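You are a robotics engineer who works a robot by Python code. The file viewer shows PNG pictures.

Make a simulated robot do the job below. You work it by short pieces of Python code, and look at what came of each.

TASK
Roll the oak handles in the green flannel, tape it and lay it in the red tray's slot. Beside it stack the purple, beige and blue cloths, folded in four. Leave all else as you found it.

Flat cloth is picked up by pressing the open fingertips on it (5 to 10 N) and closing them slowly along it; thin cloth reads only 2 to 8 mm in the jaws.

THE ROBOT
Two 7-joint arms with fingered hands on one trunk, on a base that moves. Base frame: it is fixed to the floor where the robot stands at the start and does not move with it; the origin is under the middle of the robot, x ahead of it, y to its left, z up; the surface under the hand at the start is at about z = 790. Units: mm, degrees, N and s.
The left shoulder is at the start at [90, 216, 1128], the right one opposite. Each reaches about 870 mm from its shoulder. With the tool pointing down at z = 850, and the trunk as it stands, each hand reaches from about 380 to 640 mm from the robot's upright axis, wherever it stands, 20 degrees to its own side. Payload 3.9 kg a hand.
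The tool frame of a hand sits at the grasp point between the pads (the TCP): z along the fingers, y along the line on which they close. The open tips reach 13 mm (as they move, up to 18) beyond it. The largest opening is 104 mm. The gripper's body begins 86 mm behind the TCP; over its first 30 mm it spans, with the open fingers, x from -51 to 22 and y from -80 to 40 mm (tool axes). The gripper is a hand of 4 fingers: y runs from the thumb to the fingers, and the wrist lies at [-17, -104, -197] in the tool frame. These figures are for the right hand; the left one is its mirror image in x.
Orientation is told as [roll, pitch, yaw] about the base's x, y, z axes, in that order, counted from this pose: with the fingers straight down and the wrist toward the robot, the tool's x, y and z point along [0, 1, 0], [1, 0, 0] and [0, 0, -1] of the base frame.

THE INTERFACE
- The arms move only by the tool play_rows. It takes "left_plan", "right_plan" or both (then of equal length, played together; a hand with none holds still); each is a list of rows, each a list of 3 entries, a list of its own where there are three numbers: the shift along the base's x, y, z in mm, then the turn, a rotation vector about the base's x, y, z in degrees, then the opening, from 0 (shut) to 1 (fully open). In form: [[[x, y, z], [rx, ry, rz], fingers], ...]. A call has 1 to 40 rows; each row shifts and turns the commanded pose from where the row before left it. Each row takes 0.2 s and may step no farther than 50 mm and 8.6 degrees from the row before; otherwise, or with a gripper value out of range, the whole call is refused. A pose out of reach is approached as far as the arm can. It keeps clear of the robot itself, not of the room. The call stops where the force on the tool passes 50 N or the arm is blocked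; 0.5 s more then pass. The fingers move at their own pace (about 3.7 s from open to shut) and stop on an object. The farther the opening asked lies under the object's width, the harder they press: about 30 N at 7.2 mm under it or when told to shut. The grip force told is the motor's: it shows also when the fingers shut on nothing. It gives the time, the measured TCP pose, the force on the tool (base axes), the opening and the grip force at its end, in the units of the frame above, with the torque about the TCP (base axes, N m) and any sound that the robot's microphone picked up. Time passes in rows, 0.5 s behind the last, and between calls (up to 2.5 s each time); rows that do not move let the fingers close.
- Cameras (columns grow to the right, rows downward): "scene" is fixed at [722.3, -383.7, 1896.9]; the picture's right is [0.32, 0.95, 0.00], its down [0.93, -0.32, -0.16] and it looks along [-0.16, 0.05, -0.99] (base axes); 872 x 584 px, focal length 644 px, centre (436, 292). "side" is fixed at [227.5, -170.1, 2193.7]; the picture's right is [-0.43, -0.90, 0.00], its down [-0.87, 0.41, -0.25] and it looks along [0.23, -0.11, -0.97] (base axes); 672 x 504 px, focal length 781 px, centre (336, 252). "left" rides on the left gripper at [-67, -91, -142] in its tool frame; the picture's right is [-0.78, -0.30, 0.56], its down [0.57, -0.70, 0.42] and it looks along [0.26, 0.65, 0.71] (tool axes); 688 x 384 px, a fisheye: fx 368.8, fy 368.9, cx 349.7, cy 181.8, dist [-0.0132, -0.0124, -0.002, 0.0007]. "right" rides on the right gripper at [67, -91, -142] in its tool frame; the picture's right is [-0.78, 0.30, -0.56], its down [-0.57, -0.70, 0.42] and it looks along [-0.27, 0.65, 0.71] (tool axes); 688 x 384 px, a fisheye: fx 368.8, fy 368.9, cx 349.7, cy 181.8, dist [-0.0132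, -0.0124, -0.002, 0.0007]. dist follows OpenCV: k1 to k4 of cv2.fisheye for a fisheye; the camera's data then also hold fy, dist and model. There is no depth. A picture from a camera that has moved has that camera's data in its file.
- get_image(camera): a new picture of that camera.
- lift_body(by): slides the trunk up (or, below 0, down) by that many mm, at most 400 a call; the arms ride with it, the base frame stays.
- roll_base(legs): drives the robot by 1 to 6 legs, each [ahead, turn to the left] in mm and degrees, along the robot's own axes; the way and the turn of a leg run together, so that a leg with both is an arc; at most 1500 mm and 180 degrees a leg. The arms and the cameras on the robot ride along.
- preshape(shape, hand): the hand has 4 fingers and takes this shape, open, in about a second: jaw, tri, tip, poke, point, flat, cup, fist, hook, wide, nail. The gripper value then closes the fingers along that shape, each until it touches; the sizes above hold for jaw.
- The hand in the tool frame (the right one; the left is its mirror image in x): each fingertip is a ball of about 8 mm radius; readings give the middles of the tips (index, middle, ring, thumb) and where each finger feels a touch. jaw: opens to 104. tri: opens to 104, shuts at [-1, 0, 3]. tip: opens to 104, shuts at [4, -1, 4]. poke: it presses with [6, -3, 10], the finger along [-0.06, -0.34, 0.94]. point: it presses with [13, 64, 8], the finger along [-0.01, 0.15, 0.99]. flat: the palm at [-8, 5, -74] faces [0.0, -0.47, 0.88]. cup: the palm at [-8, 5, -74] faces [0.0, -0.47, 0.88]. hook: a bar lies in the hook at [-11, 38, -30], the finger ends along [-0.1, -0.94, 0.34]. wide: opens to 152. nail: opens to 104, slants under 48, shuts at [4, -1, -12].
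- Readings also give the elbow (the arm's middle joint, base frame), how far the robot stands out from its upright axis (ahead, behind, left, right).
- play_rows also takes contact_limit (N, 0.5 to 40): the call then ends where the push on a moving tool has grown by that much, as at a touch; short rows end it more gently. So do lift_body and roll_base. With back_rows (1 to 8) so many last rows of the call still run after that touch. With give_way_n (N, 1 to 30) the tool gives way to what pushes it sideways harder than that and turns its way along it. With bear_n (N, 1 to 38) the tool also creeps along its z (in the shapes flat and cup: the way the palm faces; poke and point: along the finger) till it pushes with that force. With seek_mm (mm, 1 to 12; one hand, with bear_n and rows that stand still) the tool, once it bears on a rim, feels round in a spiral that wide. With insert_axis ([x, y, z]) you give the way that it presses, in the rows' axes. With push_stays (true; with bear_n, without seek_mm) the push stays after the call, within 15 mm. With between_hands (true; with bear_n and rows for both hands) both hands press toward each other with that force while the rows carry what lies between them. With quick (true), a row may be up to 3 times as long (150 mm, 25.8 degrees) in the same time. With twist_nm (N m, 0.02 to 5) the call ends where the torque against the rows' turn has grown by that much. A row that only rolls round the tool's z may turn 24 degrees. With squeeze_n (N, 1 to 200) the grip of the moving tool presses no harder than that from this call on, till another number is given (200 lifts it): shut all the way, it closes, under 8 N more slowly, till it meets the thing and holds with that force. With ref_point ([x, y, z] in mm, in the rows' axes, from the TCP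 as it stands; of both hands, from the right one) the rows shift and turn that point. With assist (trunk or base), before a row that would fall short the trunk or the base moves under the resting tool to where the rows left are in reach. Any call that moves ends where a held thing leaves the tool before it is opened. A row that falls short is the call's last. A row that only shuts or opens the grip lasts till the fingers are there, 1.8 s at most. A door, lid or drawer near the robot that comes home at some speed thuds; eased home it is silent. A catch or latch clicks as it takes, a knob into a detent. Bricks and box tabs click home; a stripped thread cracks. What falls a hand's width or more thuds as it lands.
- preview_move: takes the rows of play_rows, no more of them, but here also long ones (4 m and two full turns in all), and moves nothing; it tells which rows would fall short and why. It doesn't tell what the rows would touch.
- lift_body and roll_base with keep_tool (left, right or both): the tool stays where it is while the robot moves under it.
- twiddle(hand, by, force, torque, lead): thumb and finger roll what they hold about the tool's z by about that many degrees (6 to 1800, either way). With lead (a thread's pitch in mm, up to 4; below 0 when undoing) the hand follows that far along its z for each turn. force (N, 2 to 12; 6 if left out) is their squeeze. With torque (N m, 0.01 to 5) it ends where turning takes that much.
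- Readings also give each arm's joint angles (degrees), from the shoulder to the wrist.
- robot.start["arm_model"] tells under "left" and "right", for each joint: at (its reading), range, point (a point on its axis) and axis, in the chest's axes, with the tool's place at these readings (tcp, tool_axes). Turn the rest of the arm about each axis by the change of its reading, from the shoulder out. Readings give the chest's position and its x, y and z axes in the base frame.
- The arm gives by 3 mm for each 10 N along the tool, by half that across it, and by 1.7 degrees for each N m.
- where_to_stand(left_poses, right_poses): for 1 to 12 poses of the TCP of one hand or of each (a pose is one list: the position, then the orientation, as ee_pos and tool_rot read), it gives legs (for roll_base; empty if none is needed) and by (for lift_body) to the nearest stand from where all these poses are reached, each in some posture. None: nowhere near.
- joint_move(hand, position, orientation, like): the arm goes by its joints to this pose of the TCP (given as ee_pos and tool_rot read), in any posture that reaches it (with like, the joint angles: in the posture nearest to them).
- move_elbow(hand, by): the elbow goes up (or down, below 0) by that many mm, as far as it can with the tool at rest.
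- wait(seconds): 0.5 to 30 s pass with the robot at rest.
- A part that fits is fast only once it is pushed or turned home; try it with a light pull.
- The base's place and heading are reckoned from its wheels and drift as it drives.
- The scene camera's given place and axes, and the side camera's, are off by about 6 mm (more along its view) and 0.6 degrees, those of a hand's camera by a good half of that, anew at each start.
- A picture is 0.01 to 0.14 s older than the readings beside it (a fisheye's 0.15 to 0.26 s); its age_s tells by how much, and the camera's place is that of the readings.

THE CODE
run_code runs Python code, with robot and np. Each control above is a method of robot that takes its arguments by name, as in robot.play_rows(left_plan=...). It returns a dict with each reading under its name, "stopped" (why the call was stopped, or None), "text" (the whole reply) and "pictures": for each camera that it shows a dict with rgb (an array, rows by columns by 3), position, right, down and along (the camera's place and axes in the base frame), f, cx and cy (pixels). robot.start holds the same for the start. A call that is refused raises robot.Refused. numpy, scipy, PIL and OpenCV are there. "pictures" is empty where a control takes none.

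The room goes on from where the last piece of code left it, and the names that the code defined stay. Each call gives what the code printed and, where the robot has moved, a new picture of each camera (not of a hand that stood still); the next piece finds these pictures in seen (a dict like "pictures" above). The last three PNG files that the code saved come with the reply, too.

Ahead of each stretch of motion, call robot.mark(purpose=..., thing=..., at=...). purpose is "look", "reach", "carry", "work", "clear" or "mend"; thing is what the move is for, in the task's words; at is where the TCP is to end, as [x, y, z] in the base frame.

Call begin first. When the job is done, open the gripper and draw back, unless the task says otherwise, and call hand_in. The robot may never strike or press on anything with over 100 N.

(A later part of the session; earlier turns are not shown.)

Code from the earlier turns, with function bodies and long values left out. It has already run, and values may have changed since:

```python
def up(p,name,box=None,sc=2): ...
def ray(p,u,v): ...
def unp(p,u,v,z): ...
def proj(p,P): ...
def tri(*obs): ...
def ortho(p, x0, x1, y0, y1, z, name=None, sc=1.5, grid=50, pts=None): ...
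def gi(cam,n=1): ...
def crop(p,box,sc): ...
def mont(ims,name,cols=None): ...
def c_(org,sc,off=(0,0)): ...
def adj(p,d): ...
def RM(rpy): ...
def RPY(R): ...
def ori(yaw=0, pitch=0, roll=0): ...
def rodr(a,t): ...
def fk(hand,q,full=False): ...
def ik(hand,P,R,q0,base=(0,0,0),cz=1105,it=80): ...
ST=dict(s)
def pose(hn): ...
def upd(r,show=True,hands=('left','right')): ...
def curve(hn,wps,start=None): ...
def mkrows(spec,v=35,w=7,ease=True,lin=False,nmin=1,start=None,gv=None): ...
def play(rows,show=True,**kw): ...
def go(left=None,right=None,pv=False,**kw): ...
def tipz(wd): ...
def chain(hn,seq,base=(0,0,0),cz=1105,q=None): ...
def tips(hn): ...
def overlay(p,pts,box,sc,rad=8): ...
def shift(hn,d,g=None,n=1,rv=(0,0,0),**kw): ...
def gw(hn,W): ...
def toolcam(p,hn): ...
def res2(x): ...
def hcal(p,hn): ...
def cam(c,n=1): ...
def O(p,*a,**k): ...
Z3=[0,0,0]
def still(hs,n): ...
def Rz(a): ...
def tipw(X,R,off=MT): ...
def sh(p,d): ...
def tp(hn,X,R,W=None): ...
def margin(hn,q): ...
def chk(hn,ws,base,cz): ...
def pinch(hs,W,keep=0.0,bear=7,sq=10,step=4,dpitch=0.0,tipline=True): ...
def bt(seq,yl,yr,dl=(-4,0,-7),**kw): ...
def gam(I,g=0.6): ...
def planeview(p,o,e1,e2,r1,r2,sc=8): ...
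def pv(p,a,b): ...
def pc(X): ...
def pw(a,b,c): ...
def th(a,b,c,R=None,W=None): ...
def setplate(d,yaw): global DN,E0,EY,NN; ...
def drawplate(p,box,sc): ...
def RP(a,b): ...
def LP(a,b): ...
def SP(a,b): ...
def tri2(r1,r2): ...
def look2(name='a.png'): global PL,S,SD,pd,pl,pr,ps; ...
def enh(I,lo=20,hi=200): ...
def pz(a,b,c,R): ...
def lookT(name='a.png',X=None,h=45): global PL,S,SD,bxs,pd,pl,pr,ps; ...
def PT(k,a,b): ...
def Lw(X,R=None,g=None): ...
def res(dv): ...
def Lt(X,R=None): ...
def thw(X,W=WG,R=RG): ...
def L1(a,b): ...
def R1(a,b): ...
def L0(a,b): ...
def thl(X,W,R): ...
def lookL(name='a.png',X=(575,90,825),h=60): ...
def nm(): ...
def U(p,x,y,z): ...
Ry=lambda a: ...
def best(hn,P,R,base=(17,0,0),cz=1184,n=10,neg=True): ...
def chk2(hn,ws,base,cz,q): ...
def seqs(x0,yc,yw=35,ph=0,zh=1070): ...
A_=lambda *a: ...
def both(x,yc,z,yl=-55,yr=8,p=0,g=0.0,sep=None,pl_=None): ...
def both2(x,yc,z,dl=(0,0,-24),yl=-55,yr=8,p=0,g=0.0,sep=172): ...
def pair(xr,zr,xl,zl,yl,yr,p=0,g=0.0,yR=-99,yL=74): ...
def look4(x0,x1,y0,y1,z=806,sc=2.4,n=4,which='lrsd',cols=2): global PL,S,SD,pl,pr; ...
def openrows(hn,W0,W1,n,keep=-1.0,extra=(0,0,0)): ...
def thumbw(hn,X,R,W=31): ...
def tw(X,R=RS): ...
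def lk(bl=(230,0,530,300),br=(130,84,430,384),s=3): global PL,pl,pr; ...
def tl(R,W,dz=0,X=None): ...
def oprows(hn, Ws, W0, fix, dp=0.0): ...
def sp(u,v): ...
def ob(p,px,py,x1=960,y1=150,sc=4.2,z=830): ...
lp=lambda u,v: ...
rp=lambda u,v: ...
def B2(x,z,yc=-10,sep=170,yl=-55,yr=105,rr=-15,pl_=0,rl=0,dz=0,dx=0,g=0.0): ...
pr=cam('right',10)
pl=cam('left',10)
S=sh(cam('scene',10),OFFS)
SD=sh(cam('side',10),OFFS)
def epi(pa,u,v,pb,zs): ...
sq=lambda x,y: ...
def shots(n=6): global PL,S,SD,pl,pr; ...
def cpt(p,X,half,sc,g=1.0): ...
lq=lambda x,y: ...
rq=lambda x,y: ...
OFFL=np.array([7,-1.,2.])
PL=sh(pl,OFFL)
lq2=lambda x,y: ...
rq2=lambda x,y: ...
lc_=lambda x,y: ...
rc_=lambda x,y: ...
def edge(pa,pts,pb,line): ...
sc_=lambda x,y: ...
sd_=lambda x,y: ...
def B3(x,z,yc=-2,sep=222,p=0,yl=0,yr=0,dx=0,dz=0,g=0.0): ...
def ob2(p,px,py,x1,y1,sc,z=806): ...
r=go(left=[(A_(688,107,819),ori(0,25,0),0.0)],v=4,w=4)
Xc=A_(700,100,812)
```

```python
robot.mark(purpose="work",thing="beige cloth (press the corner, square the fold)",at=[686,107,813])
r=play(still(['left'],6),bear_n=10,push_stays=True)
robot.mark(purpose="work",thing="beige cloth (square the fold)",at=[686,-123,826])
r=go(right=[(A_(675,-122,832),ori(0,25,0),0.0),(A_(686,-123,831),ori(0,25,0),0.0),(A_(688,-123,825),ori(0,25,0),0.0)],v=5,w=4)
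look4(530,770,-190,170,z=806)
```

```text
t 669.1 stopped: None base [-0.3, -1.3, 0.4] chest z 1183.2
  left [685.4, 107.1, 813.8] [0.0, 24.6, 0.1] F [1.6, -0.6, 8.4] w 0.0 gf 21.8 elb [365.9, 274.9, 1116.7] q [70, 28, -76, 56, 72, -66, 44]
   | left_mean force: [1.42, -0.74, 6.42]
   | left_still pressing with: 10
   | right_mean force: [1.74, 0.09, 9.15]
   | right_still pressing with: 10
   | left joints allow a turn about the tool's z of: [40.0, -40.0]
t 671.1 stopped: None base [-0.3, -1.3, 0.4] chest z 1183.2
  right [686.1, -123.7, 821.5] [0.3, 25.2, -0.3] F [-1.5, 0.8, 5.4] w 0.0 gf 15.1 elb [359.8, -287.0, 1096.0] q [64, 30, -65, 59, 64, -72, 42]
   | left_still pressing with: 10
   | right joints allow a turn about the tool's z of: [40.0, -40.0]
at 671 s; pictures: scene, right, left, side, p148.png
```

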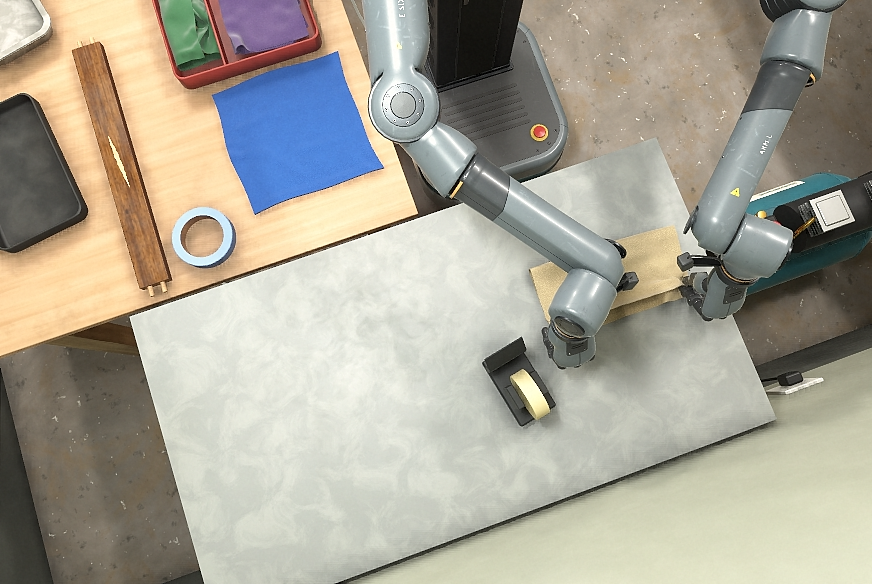

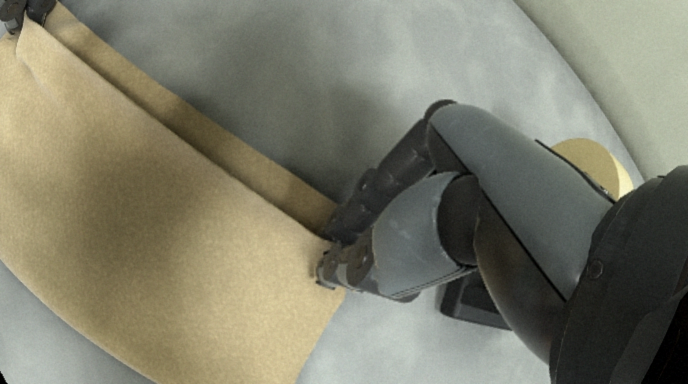

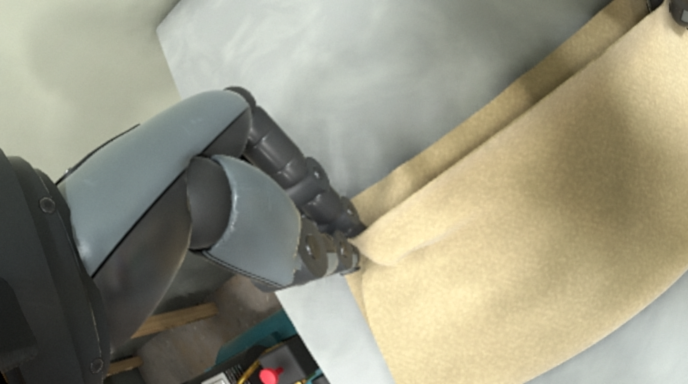

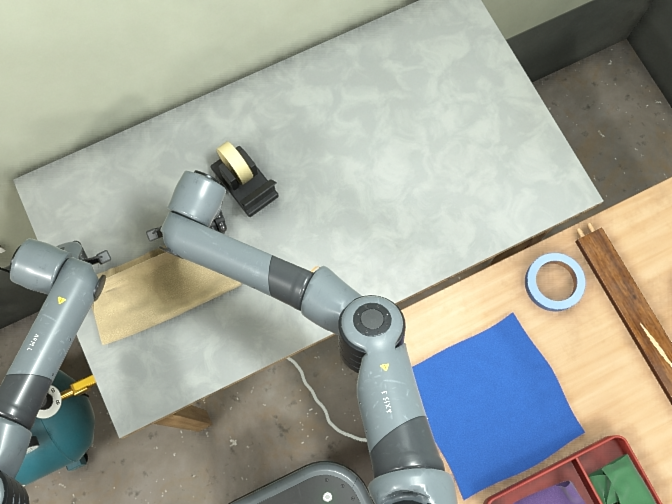

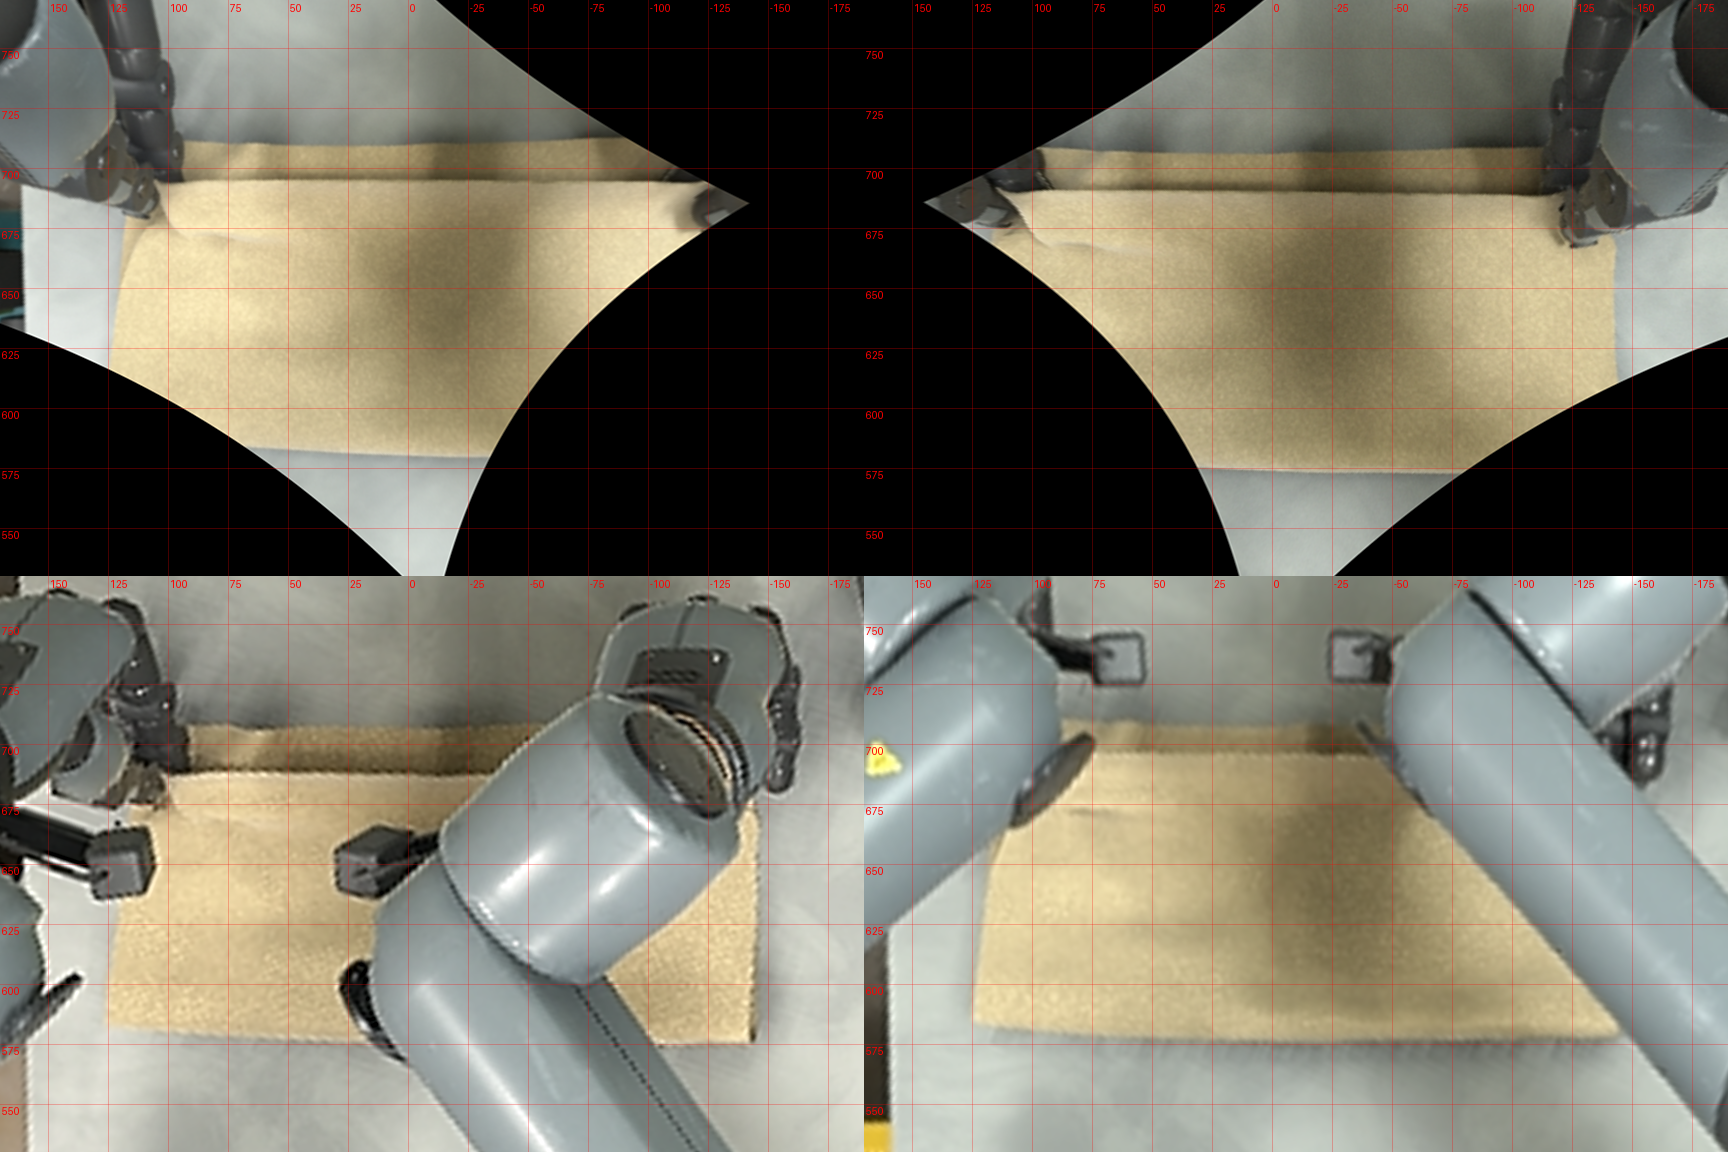

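```python
robot.mark(purpose="clear",thing="beige cloth",at=[700,-122,870])
rows={}
for hn in ('left','right'):
    rr=[[[2,0,7.0 if hn=='right' else 9.0],Z3,0.0]]
    rr+=openrows(hn,0,30,6,keep=-1.0,extra=(0,0,3))
    rr+=[[Z3,Z3,gw(hn,30)]]*1
    rr+=[[[2,0,5],Z3,gw(hn,30)],[[2,0,8],Z3,gw(hn,30)],[[0,0,12],Z3,gw(hn,30)],[[-3,0,14],Z3,gw(hn,30)]]
    rows[hn+'_plan']=rr
r=play(rows)
look4(530,770,-190,170,z=806)
```

```text
t 674.6 stopped: None base [-0.3, -1.3, 0.4] chest z 1183.1
  left [700.6, 106.4, 858.1] [-0.1, 25.1, 0.1] F [-0.1, 0.0, -0.1] w 30.8 gf 0.0 elb [372.1, 267.9, 1135.1] q [74, 28, -74, 54, 74, -71, 42]
  right [704.7, -124.0, 867.5] [-0.2, 25.6, -0.4] F [-0.1, -0.1, 0.3] w 31.7 gf 0.0 elb [371.0, -273.9, 1118.9] q [69, 29, -62, 55, 66, -76, 39]
   | left joints allow a turn about the tool's z of: [40.0, -40.0]
   | right joints allow a turn about the tool's z of: [40.0, -40.0]
at 675 s; pictures: scene, right, left, side, p149.png
```

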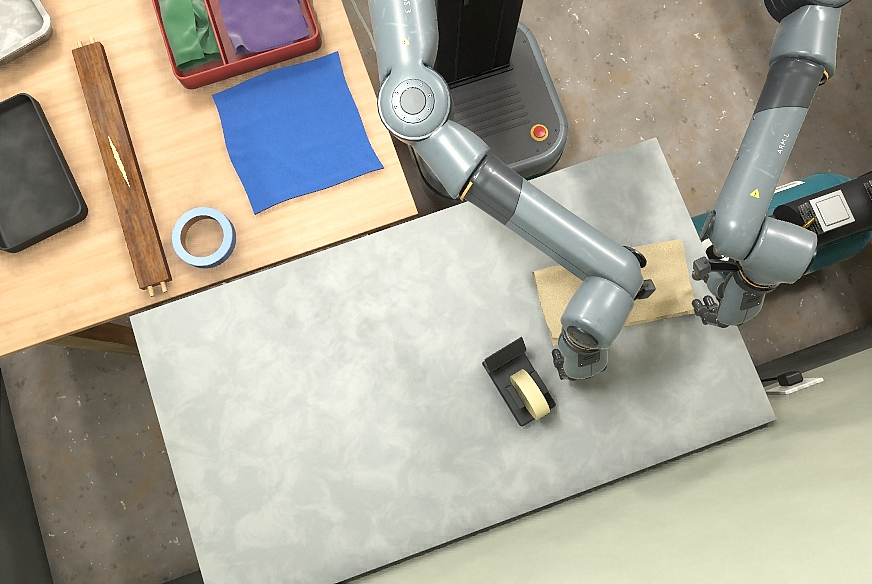

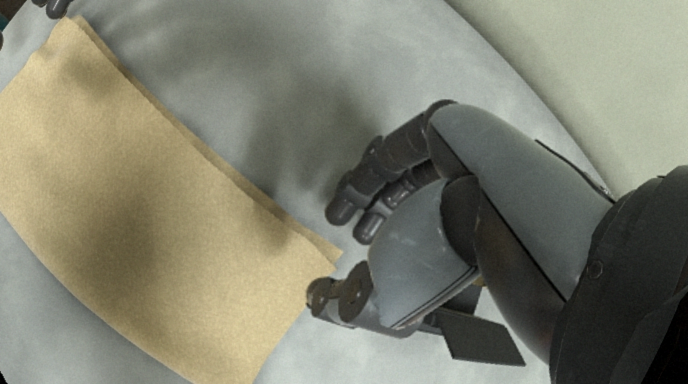

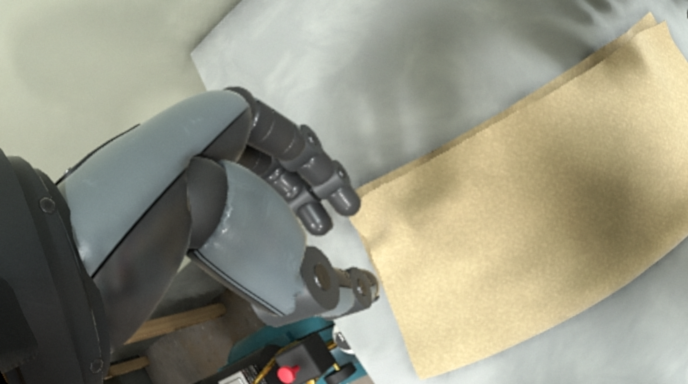

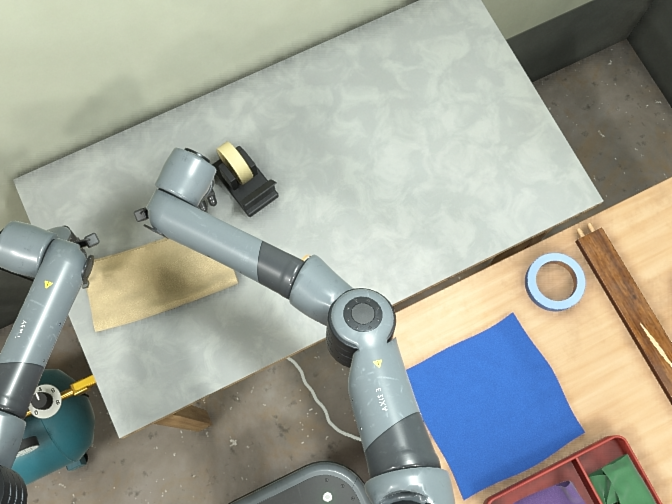

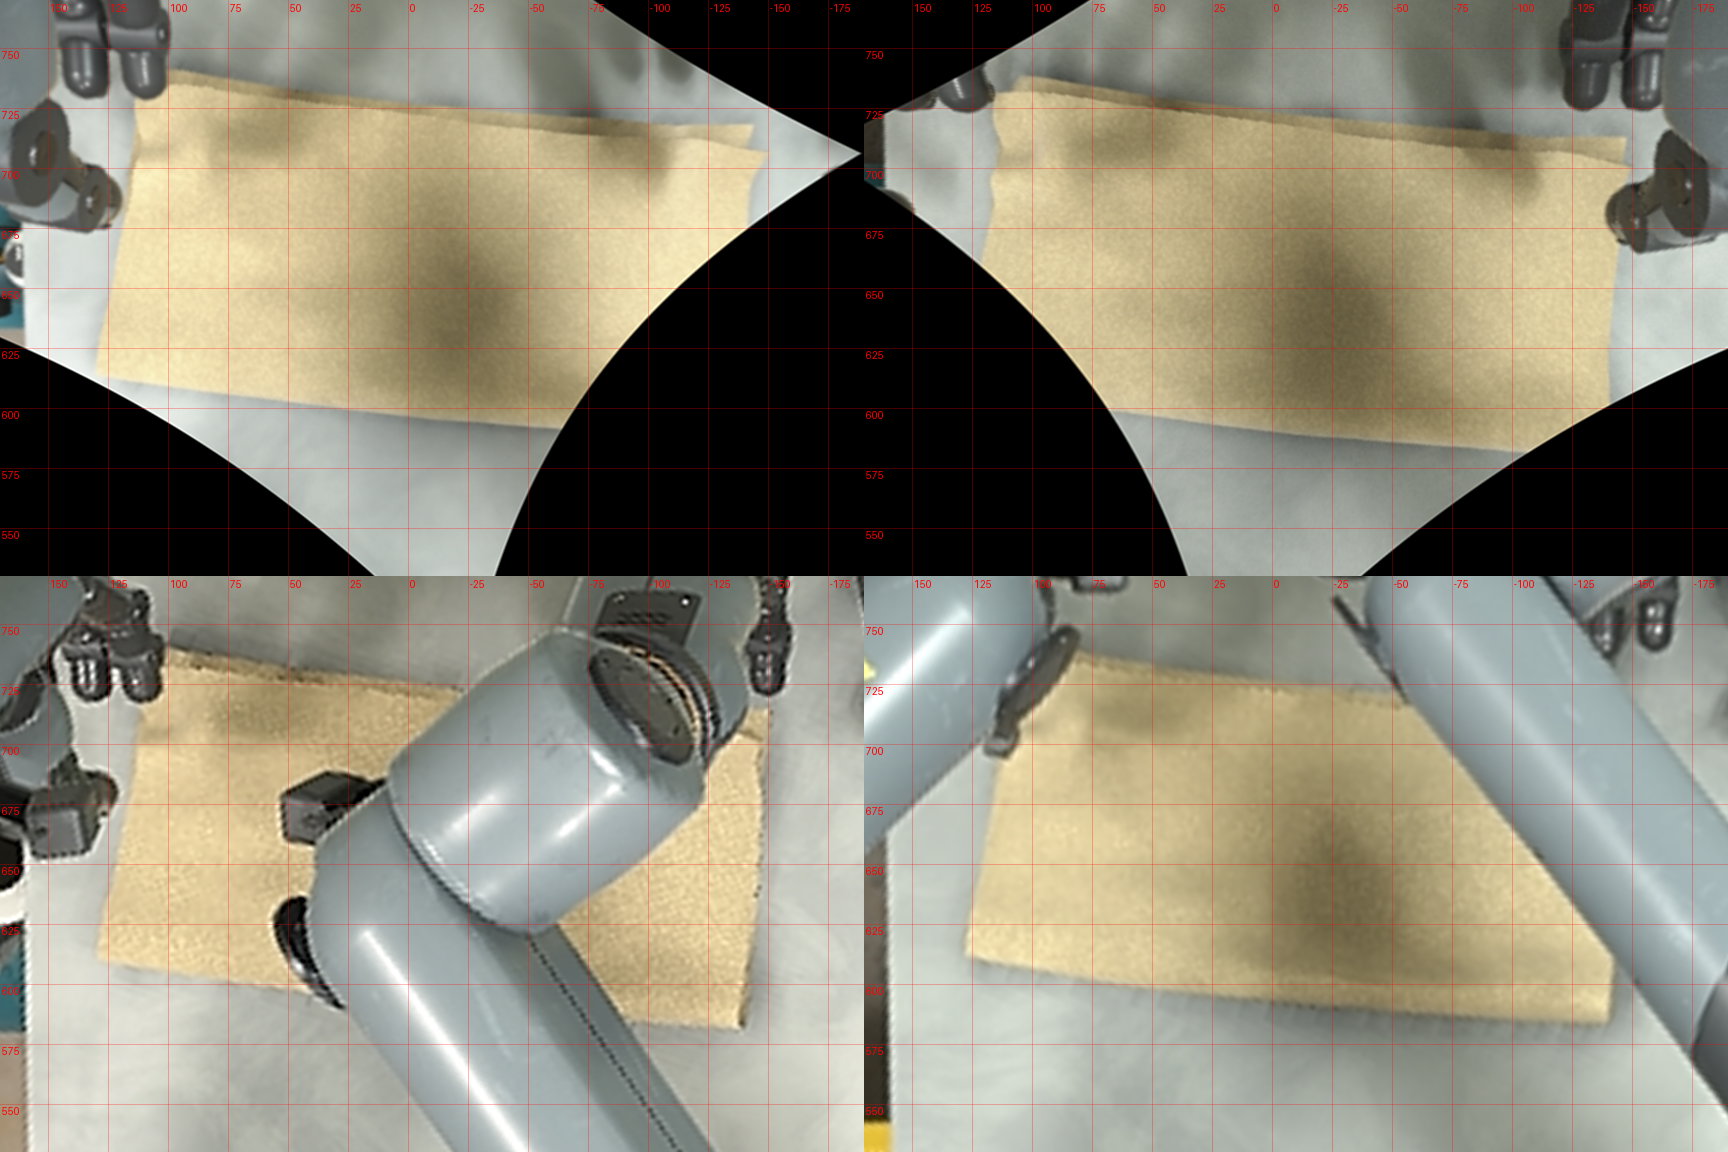

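```python
gR=gw('right',50);gL=gw('left',31)
WR=[(A_(682,-88,880),ori(24,16,0),gR),(A_(648,-24,866),ori(68,3,0),gR),(A_(641,-10,842),ori(84,0,0),gR)]
WL=[(A_(675,150,888),ori(-15,15,0),gL),(A_(595,215,902),ori(-50,-3,0),gL),(A_(560,230,905),ori(-62,-8,0),gL)]
go(left=WL,right=WR,v=22,w=8,pv=True)
```

```text
13 rows: every row is in reach
left fingertips at the last pose, as now bent (base frame): [[563.0, 206.0, 905.0], [581.0, 215.0, 905.0], [598.0, 225.0, 909.0], [549.0, 251.0, 899.0]]
right fingertips at the last pose, as now bent (base frame): [[634.0, 14.0, 838.0], [654.0, 12.0, 838.0], [675.0, 10.0, 842.0], [638.0, -34.0, 840.0]]
at 675 s; pictures: scene, side
```

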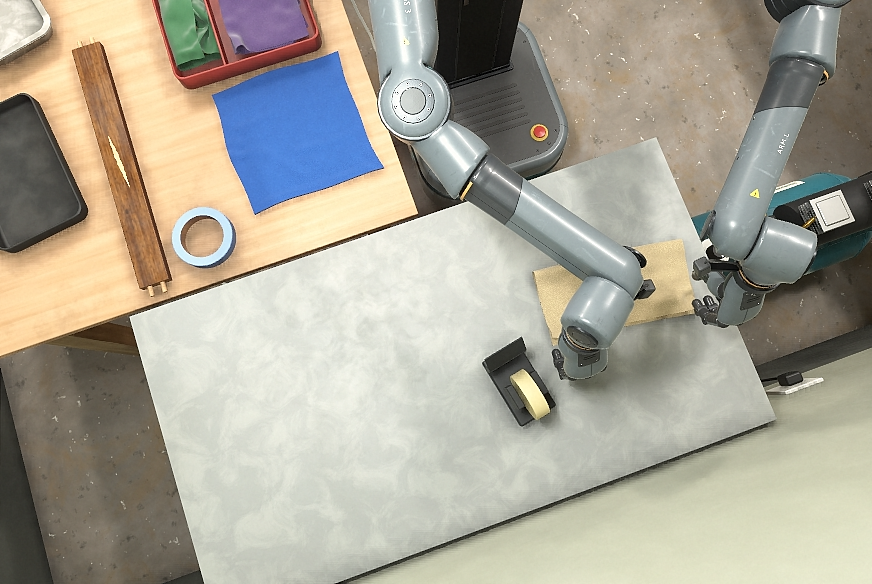

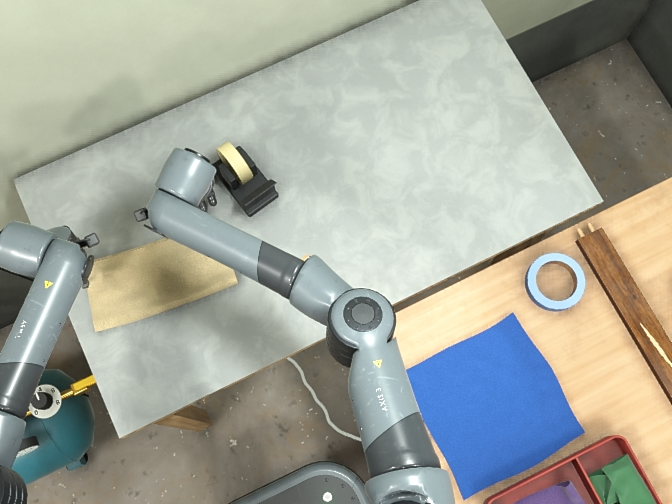

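```python
robot.mark(purpose="reach",thing="beige cloth (middle of the strip)",at=[641,-10,820])
r=go(left=WL,right=WR,v=22,w=8)
look4(530,770,-190,170,z=808,which='rsd')
print(tips('right'))
```

```text
t 677.8 stopped: None base [-0.3, -1.3, 0.4] chest z 1182.7
  left [559.9, 229.9, 905.8] [0.2, -8.2, -62.0] F [0.1, -0.2, -0.3] w 30.8 gf 0.1 elb [201.2, 489.0, 1179.1] q [46, 82, -56, 110, 112, -40, -39]
  right [640.8, -9.3, 841.8] [0.1, 0.0, 84.1] F [-0.5, 0.0, 0.0] w 49.0 gf 0.0 elb [351.1, -302.1, 1083.9] q [60, 32, -57, 71, 92, -61, -45]
   | left joints allow a turn about the tool's z of: [160.0, -10.0]
   | right joints allow a turn about the tool's z of: [170.0, -30.0]
[[634.25560607  23.74777496 837.91728469]
 [654.90620968  22.21693791 837.08115761]
 [676.55199905  20.48272587 842.44327576]
 [637.28417187 -42.31347754 839.70017773]]
at 678 s; pictures: scene, right, left, side, p150.png
```

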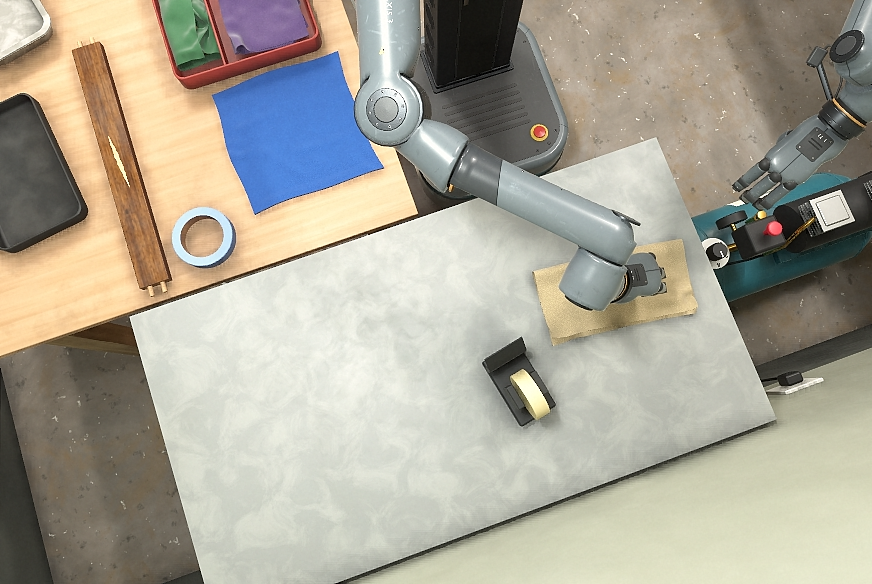

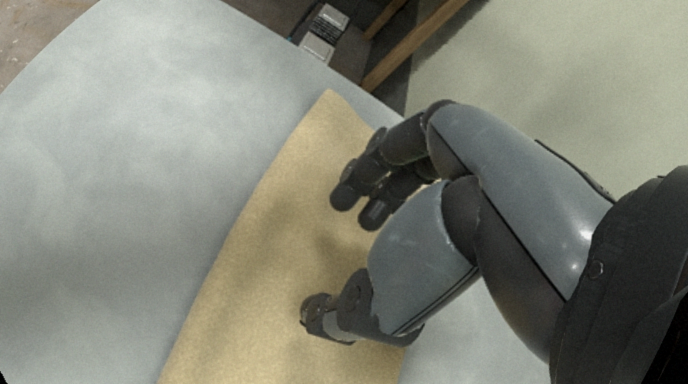

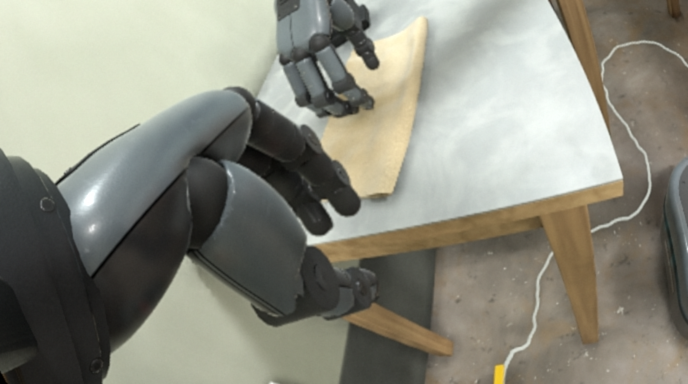

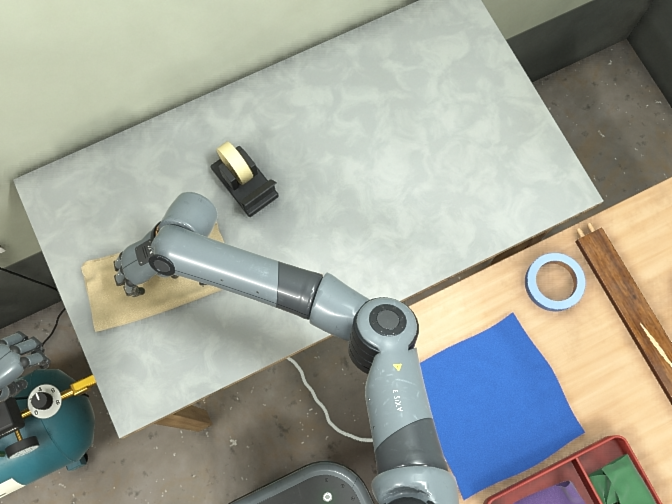

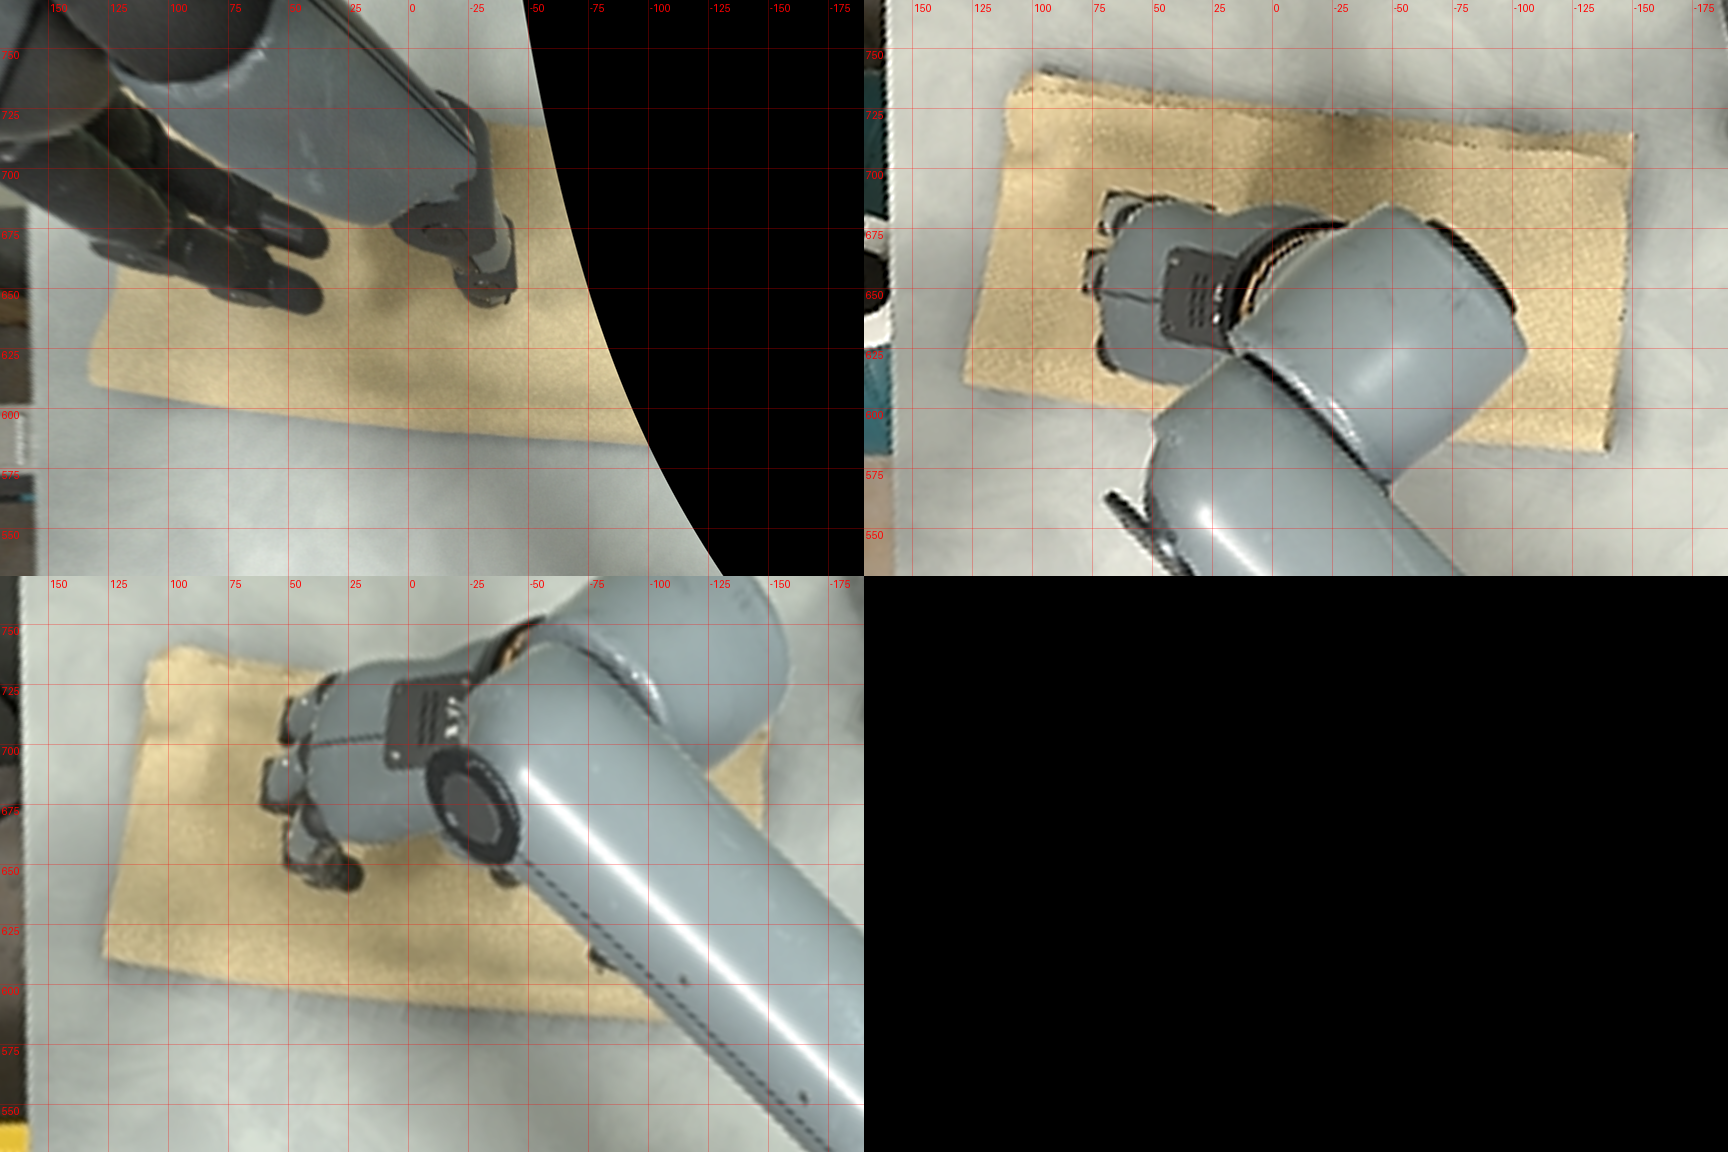

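```python
r=go(right=[(A_(641,-9.5,825),ori(84,0,0),gR)],v=8)
r=play(still(['right'],7),bear_n=7)
robot.mark(purpose="work",thing="beige cloth (pinch its middle)",at=[642,-2,820])
r=pinch(['right'],50,keep=0.3,sq=14,bear=7,tipline=False)
shots(6)
mont([cpt(pr,pose('right')[0],90,4,0.9),cpt(pl,pose('right')[0]-OFFL,60,6,0.9)],nm(),2)
```

```text
t 678.9 stopped: None base [-0.3, -1.3, 0.4] chest z 1182.7
  right [641.2, -10.4, 824.9] [0.2, 0.0, 84.1] F [-0.2, -0.3, 0.2] w 49.0 gf 0.0 elb [350.0, -297.0, 1076.9] q [59, 31, -57, 69, 91, -60, -47]
   | right joints allow a turn about the tool's z of: [170.0, -30.0]
t 680.8 stopped: None base [-0.3, -1.3, 0.4] chest z 1182.8
  right [641.2, -9.2, 820.5] [-0.1, -0.3, 84.0] F [-0.5, -0.7, 7.2] w 50.1 gf 0.0 elb [348.9, -295.0, 1073.9] q [59, 30, -57, 68, 91, -59, -48]
   | left_mean force: [0.02, -0.19, -0.34]
   | right_mean force: [-0.25, -0.81, 5.28]
   | right joints allow a turn about the tool's z of: [170.0, -30.0]
t 684.8 stopped: None base [-0.3, -1.3, 0.4] chest z 1182.8
  right [642.2, -2.6, 818.7] [-0.1, -0.2, 84.1] F [-1.2, -0.8, 7.2] w 12.4 gf 14.1 elb [351.1, -288.0, 1073.9] q [59, 29, -57, 67, 91, -59, -48]
   | left_mean force: [-0.03, -0.15, -0.29]
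   | right_mean force: [-1.23, -0.69, 7.22]
   | right joints allow a turn about the tool's z of: [170.0, -20.0]
(252, 162, 432, 342) 4
(316, 32, 436, 152) 6
at 685 s; pictures: scene, right, side, p151.png
```

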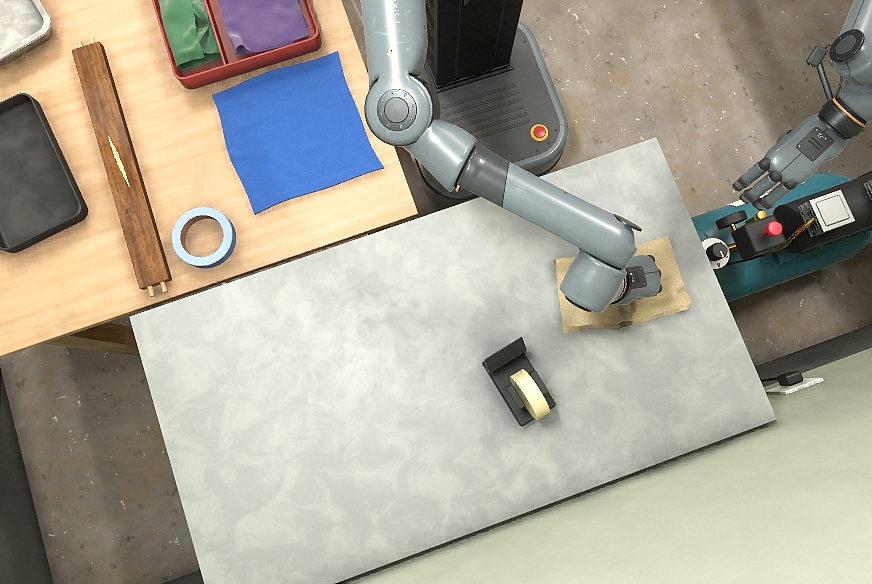

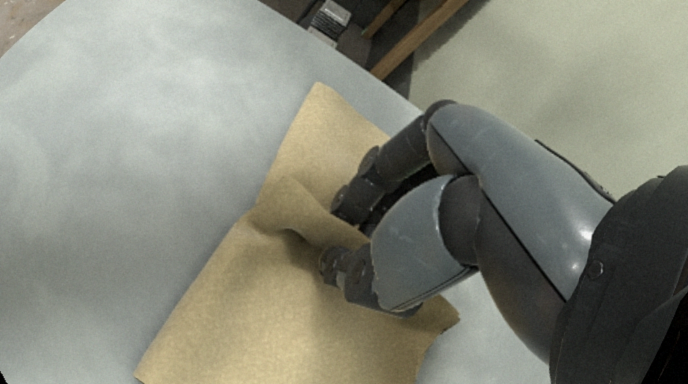

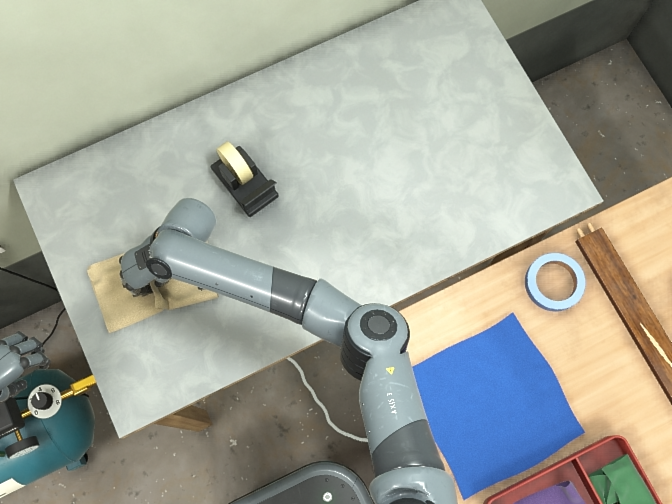

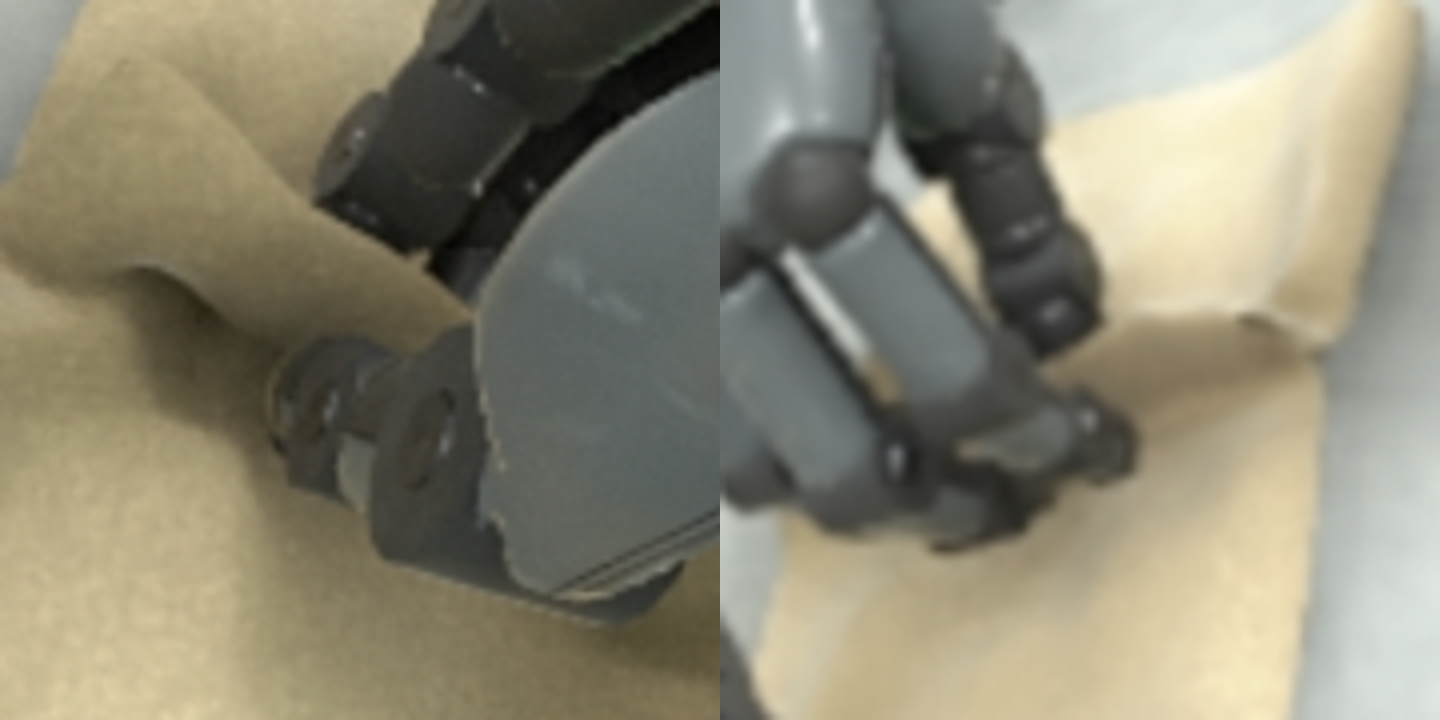

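```python
r=play(still(['right'],6),bear_n=3,squeeze_n=16)
shots(6)
mont([cpt(pr,pose('right')[0],90,4,0.9),cpt(pl,pose('right')[0]-OFFL,60,6,0.9)],nm(),2)
print(ST['right_fingertips'])
```

```text
t 686.3 stopped: None base [-0.3, -1.3, 0.4] chest z 1182.8
  right [642.0, -2.3, 819.4] [0.1, -0.1, 84.0] F [-0.6, -0.6, 3.3] w 10.8 gf 16.0 elb [350.9, -288.8, 1074.1] q [59, 29, -57, 67, 91, -59, -47]
   | left_mean force: [-0.05, -0.14, -0.29]
   | right_mean force: [-0.68, -0.16, 4.01]
   | right joints allow a turn about the tool's z of: [170.0, -30.0]
(253, 162, 433, 342) 4
(316, 31, 436, 151) 6
[[8.0, 11.3, 2.8], [-11.5, 13.4, 2.7], [-29.4, 8.7, 0.5], [1.6, -5.9, 1.4]]
at 686 s; pictures: scene, side, p152.png
```

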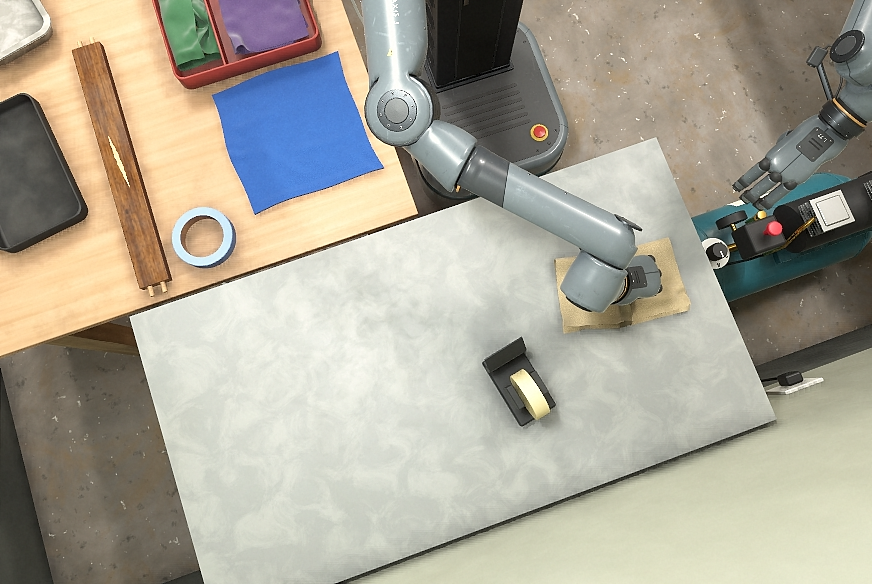

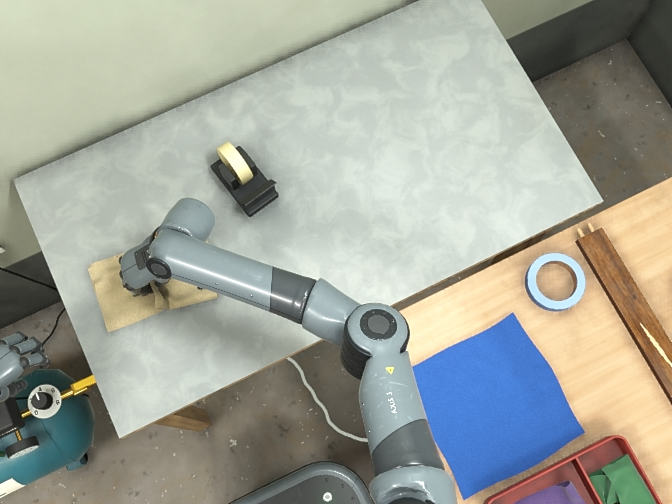

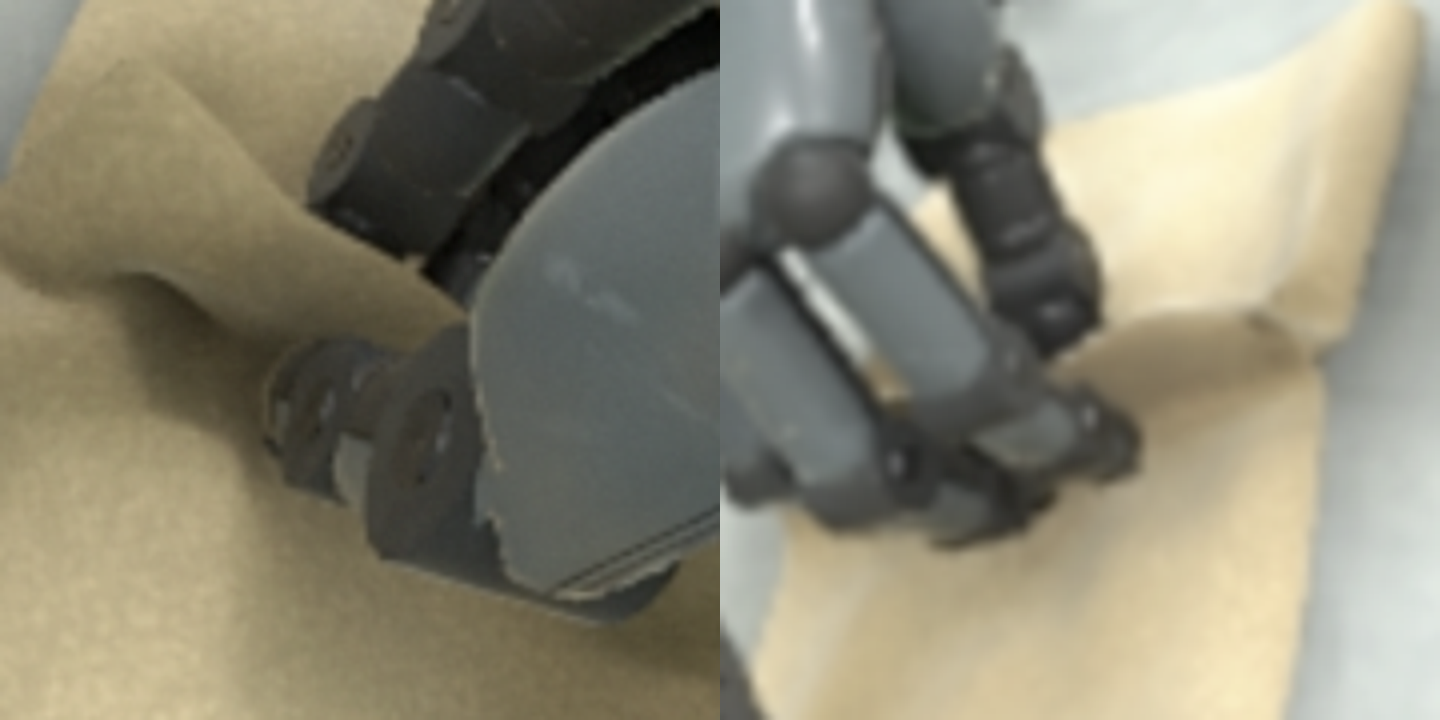

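```python
robot.mark(purpose="carry",thing="beige cloth",at=[642,-3,970])
r=play({'right_plan':[[[0,0,z],Z3,0.0] for z in (2,3,5,8,10,12,12,12,10,6)]})
shots(6)
mont([cpt(pr,pose('right')[0]-A_(0,0,30),120,3,0.9),cpt(pl,pose('right')[0]-OFFL-A_(0,0,30),90,4,0.9)],nm(),2)
print(ST['right_fingertips'])
```

```text
t 688.5 stopped: None base [-0.3, -1.3, 0.4] chest z 1182.6
  right [642.3, -2.6, 897.4] [0.1, 0.0, 84.1] F [-0.5, 0.1, -0.2] w 10.6 gf 16.1 elb [355.9, -307.1, 1101.2] q [63, 34, -54, 75, 91, -65, -40]
   | right joints allow a turn about the tool's z of: [180.0, -40.0]
(194, 146, 434, 386) 3
(260, -29, 440, 151) 4
[[8.0, 11.3, 2.8], [-11.5, 13.4, 2.7], [-29.4, 8.7, 0.5], [1.6, -5.9, 1.4]]
at 689 s; pictures: scene, right, side, p153.png
```

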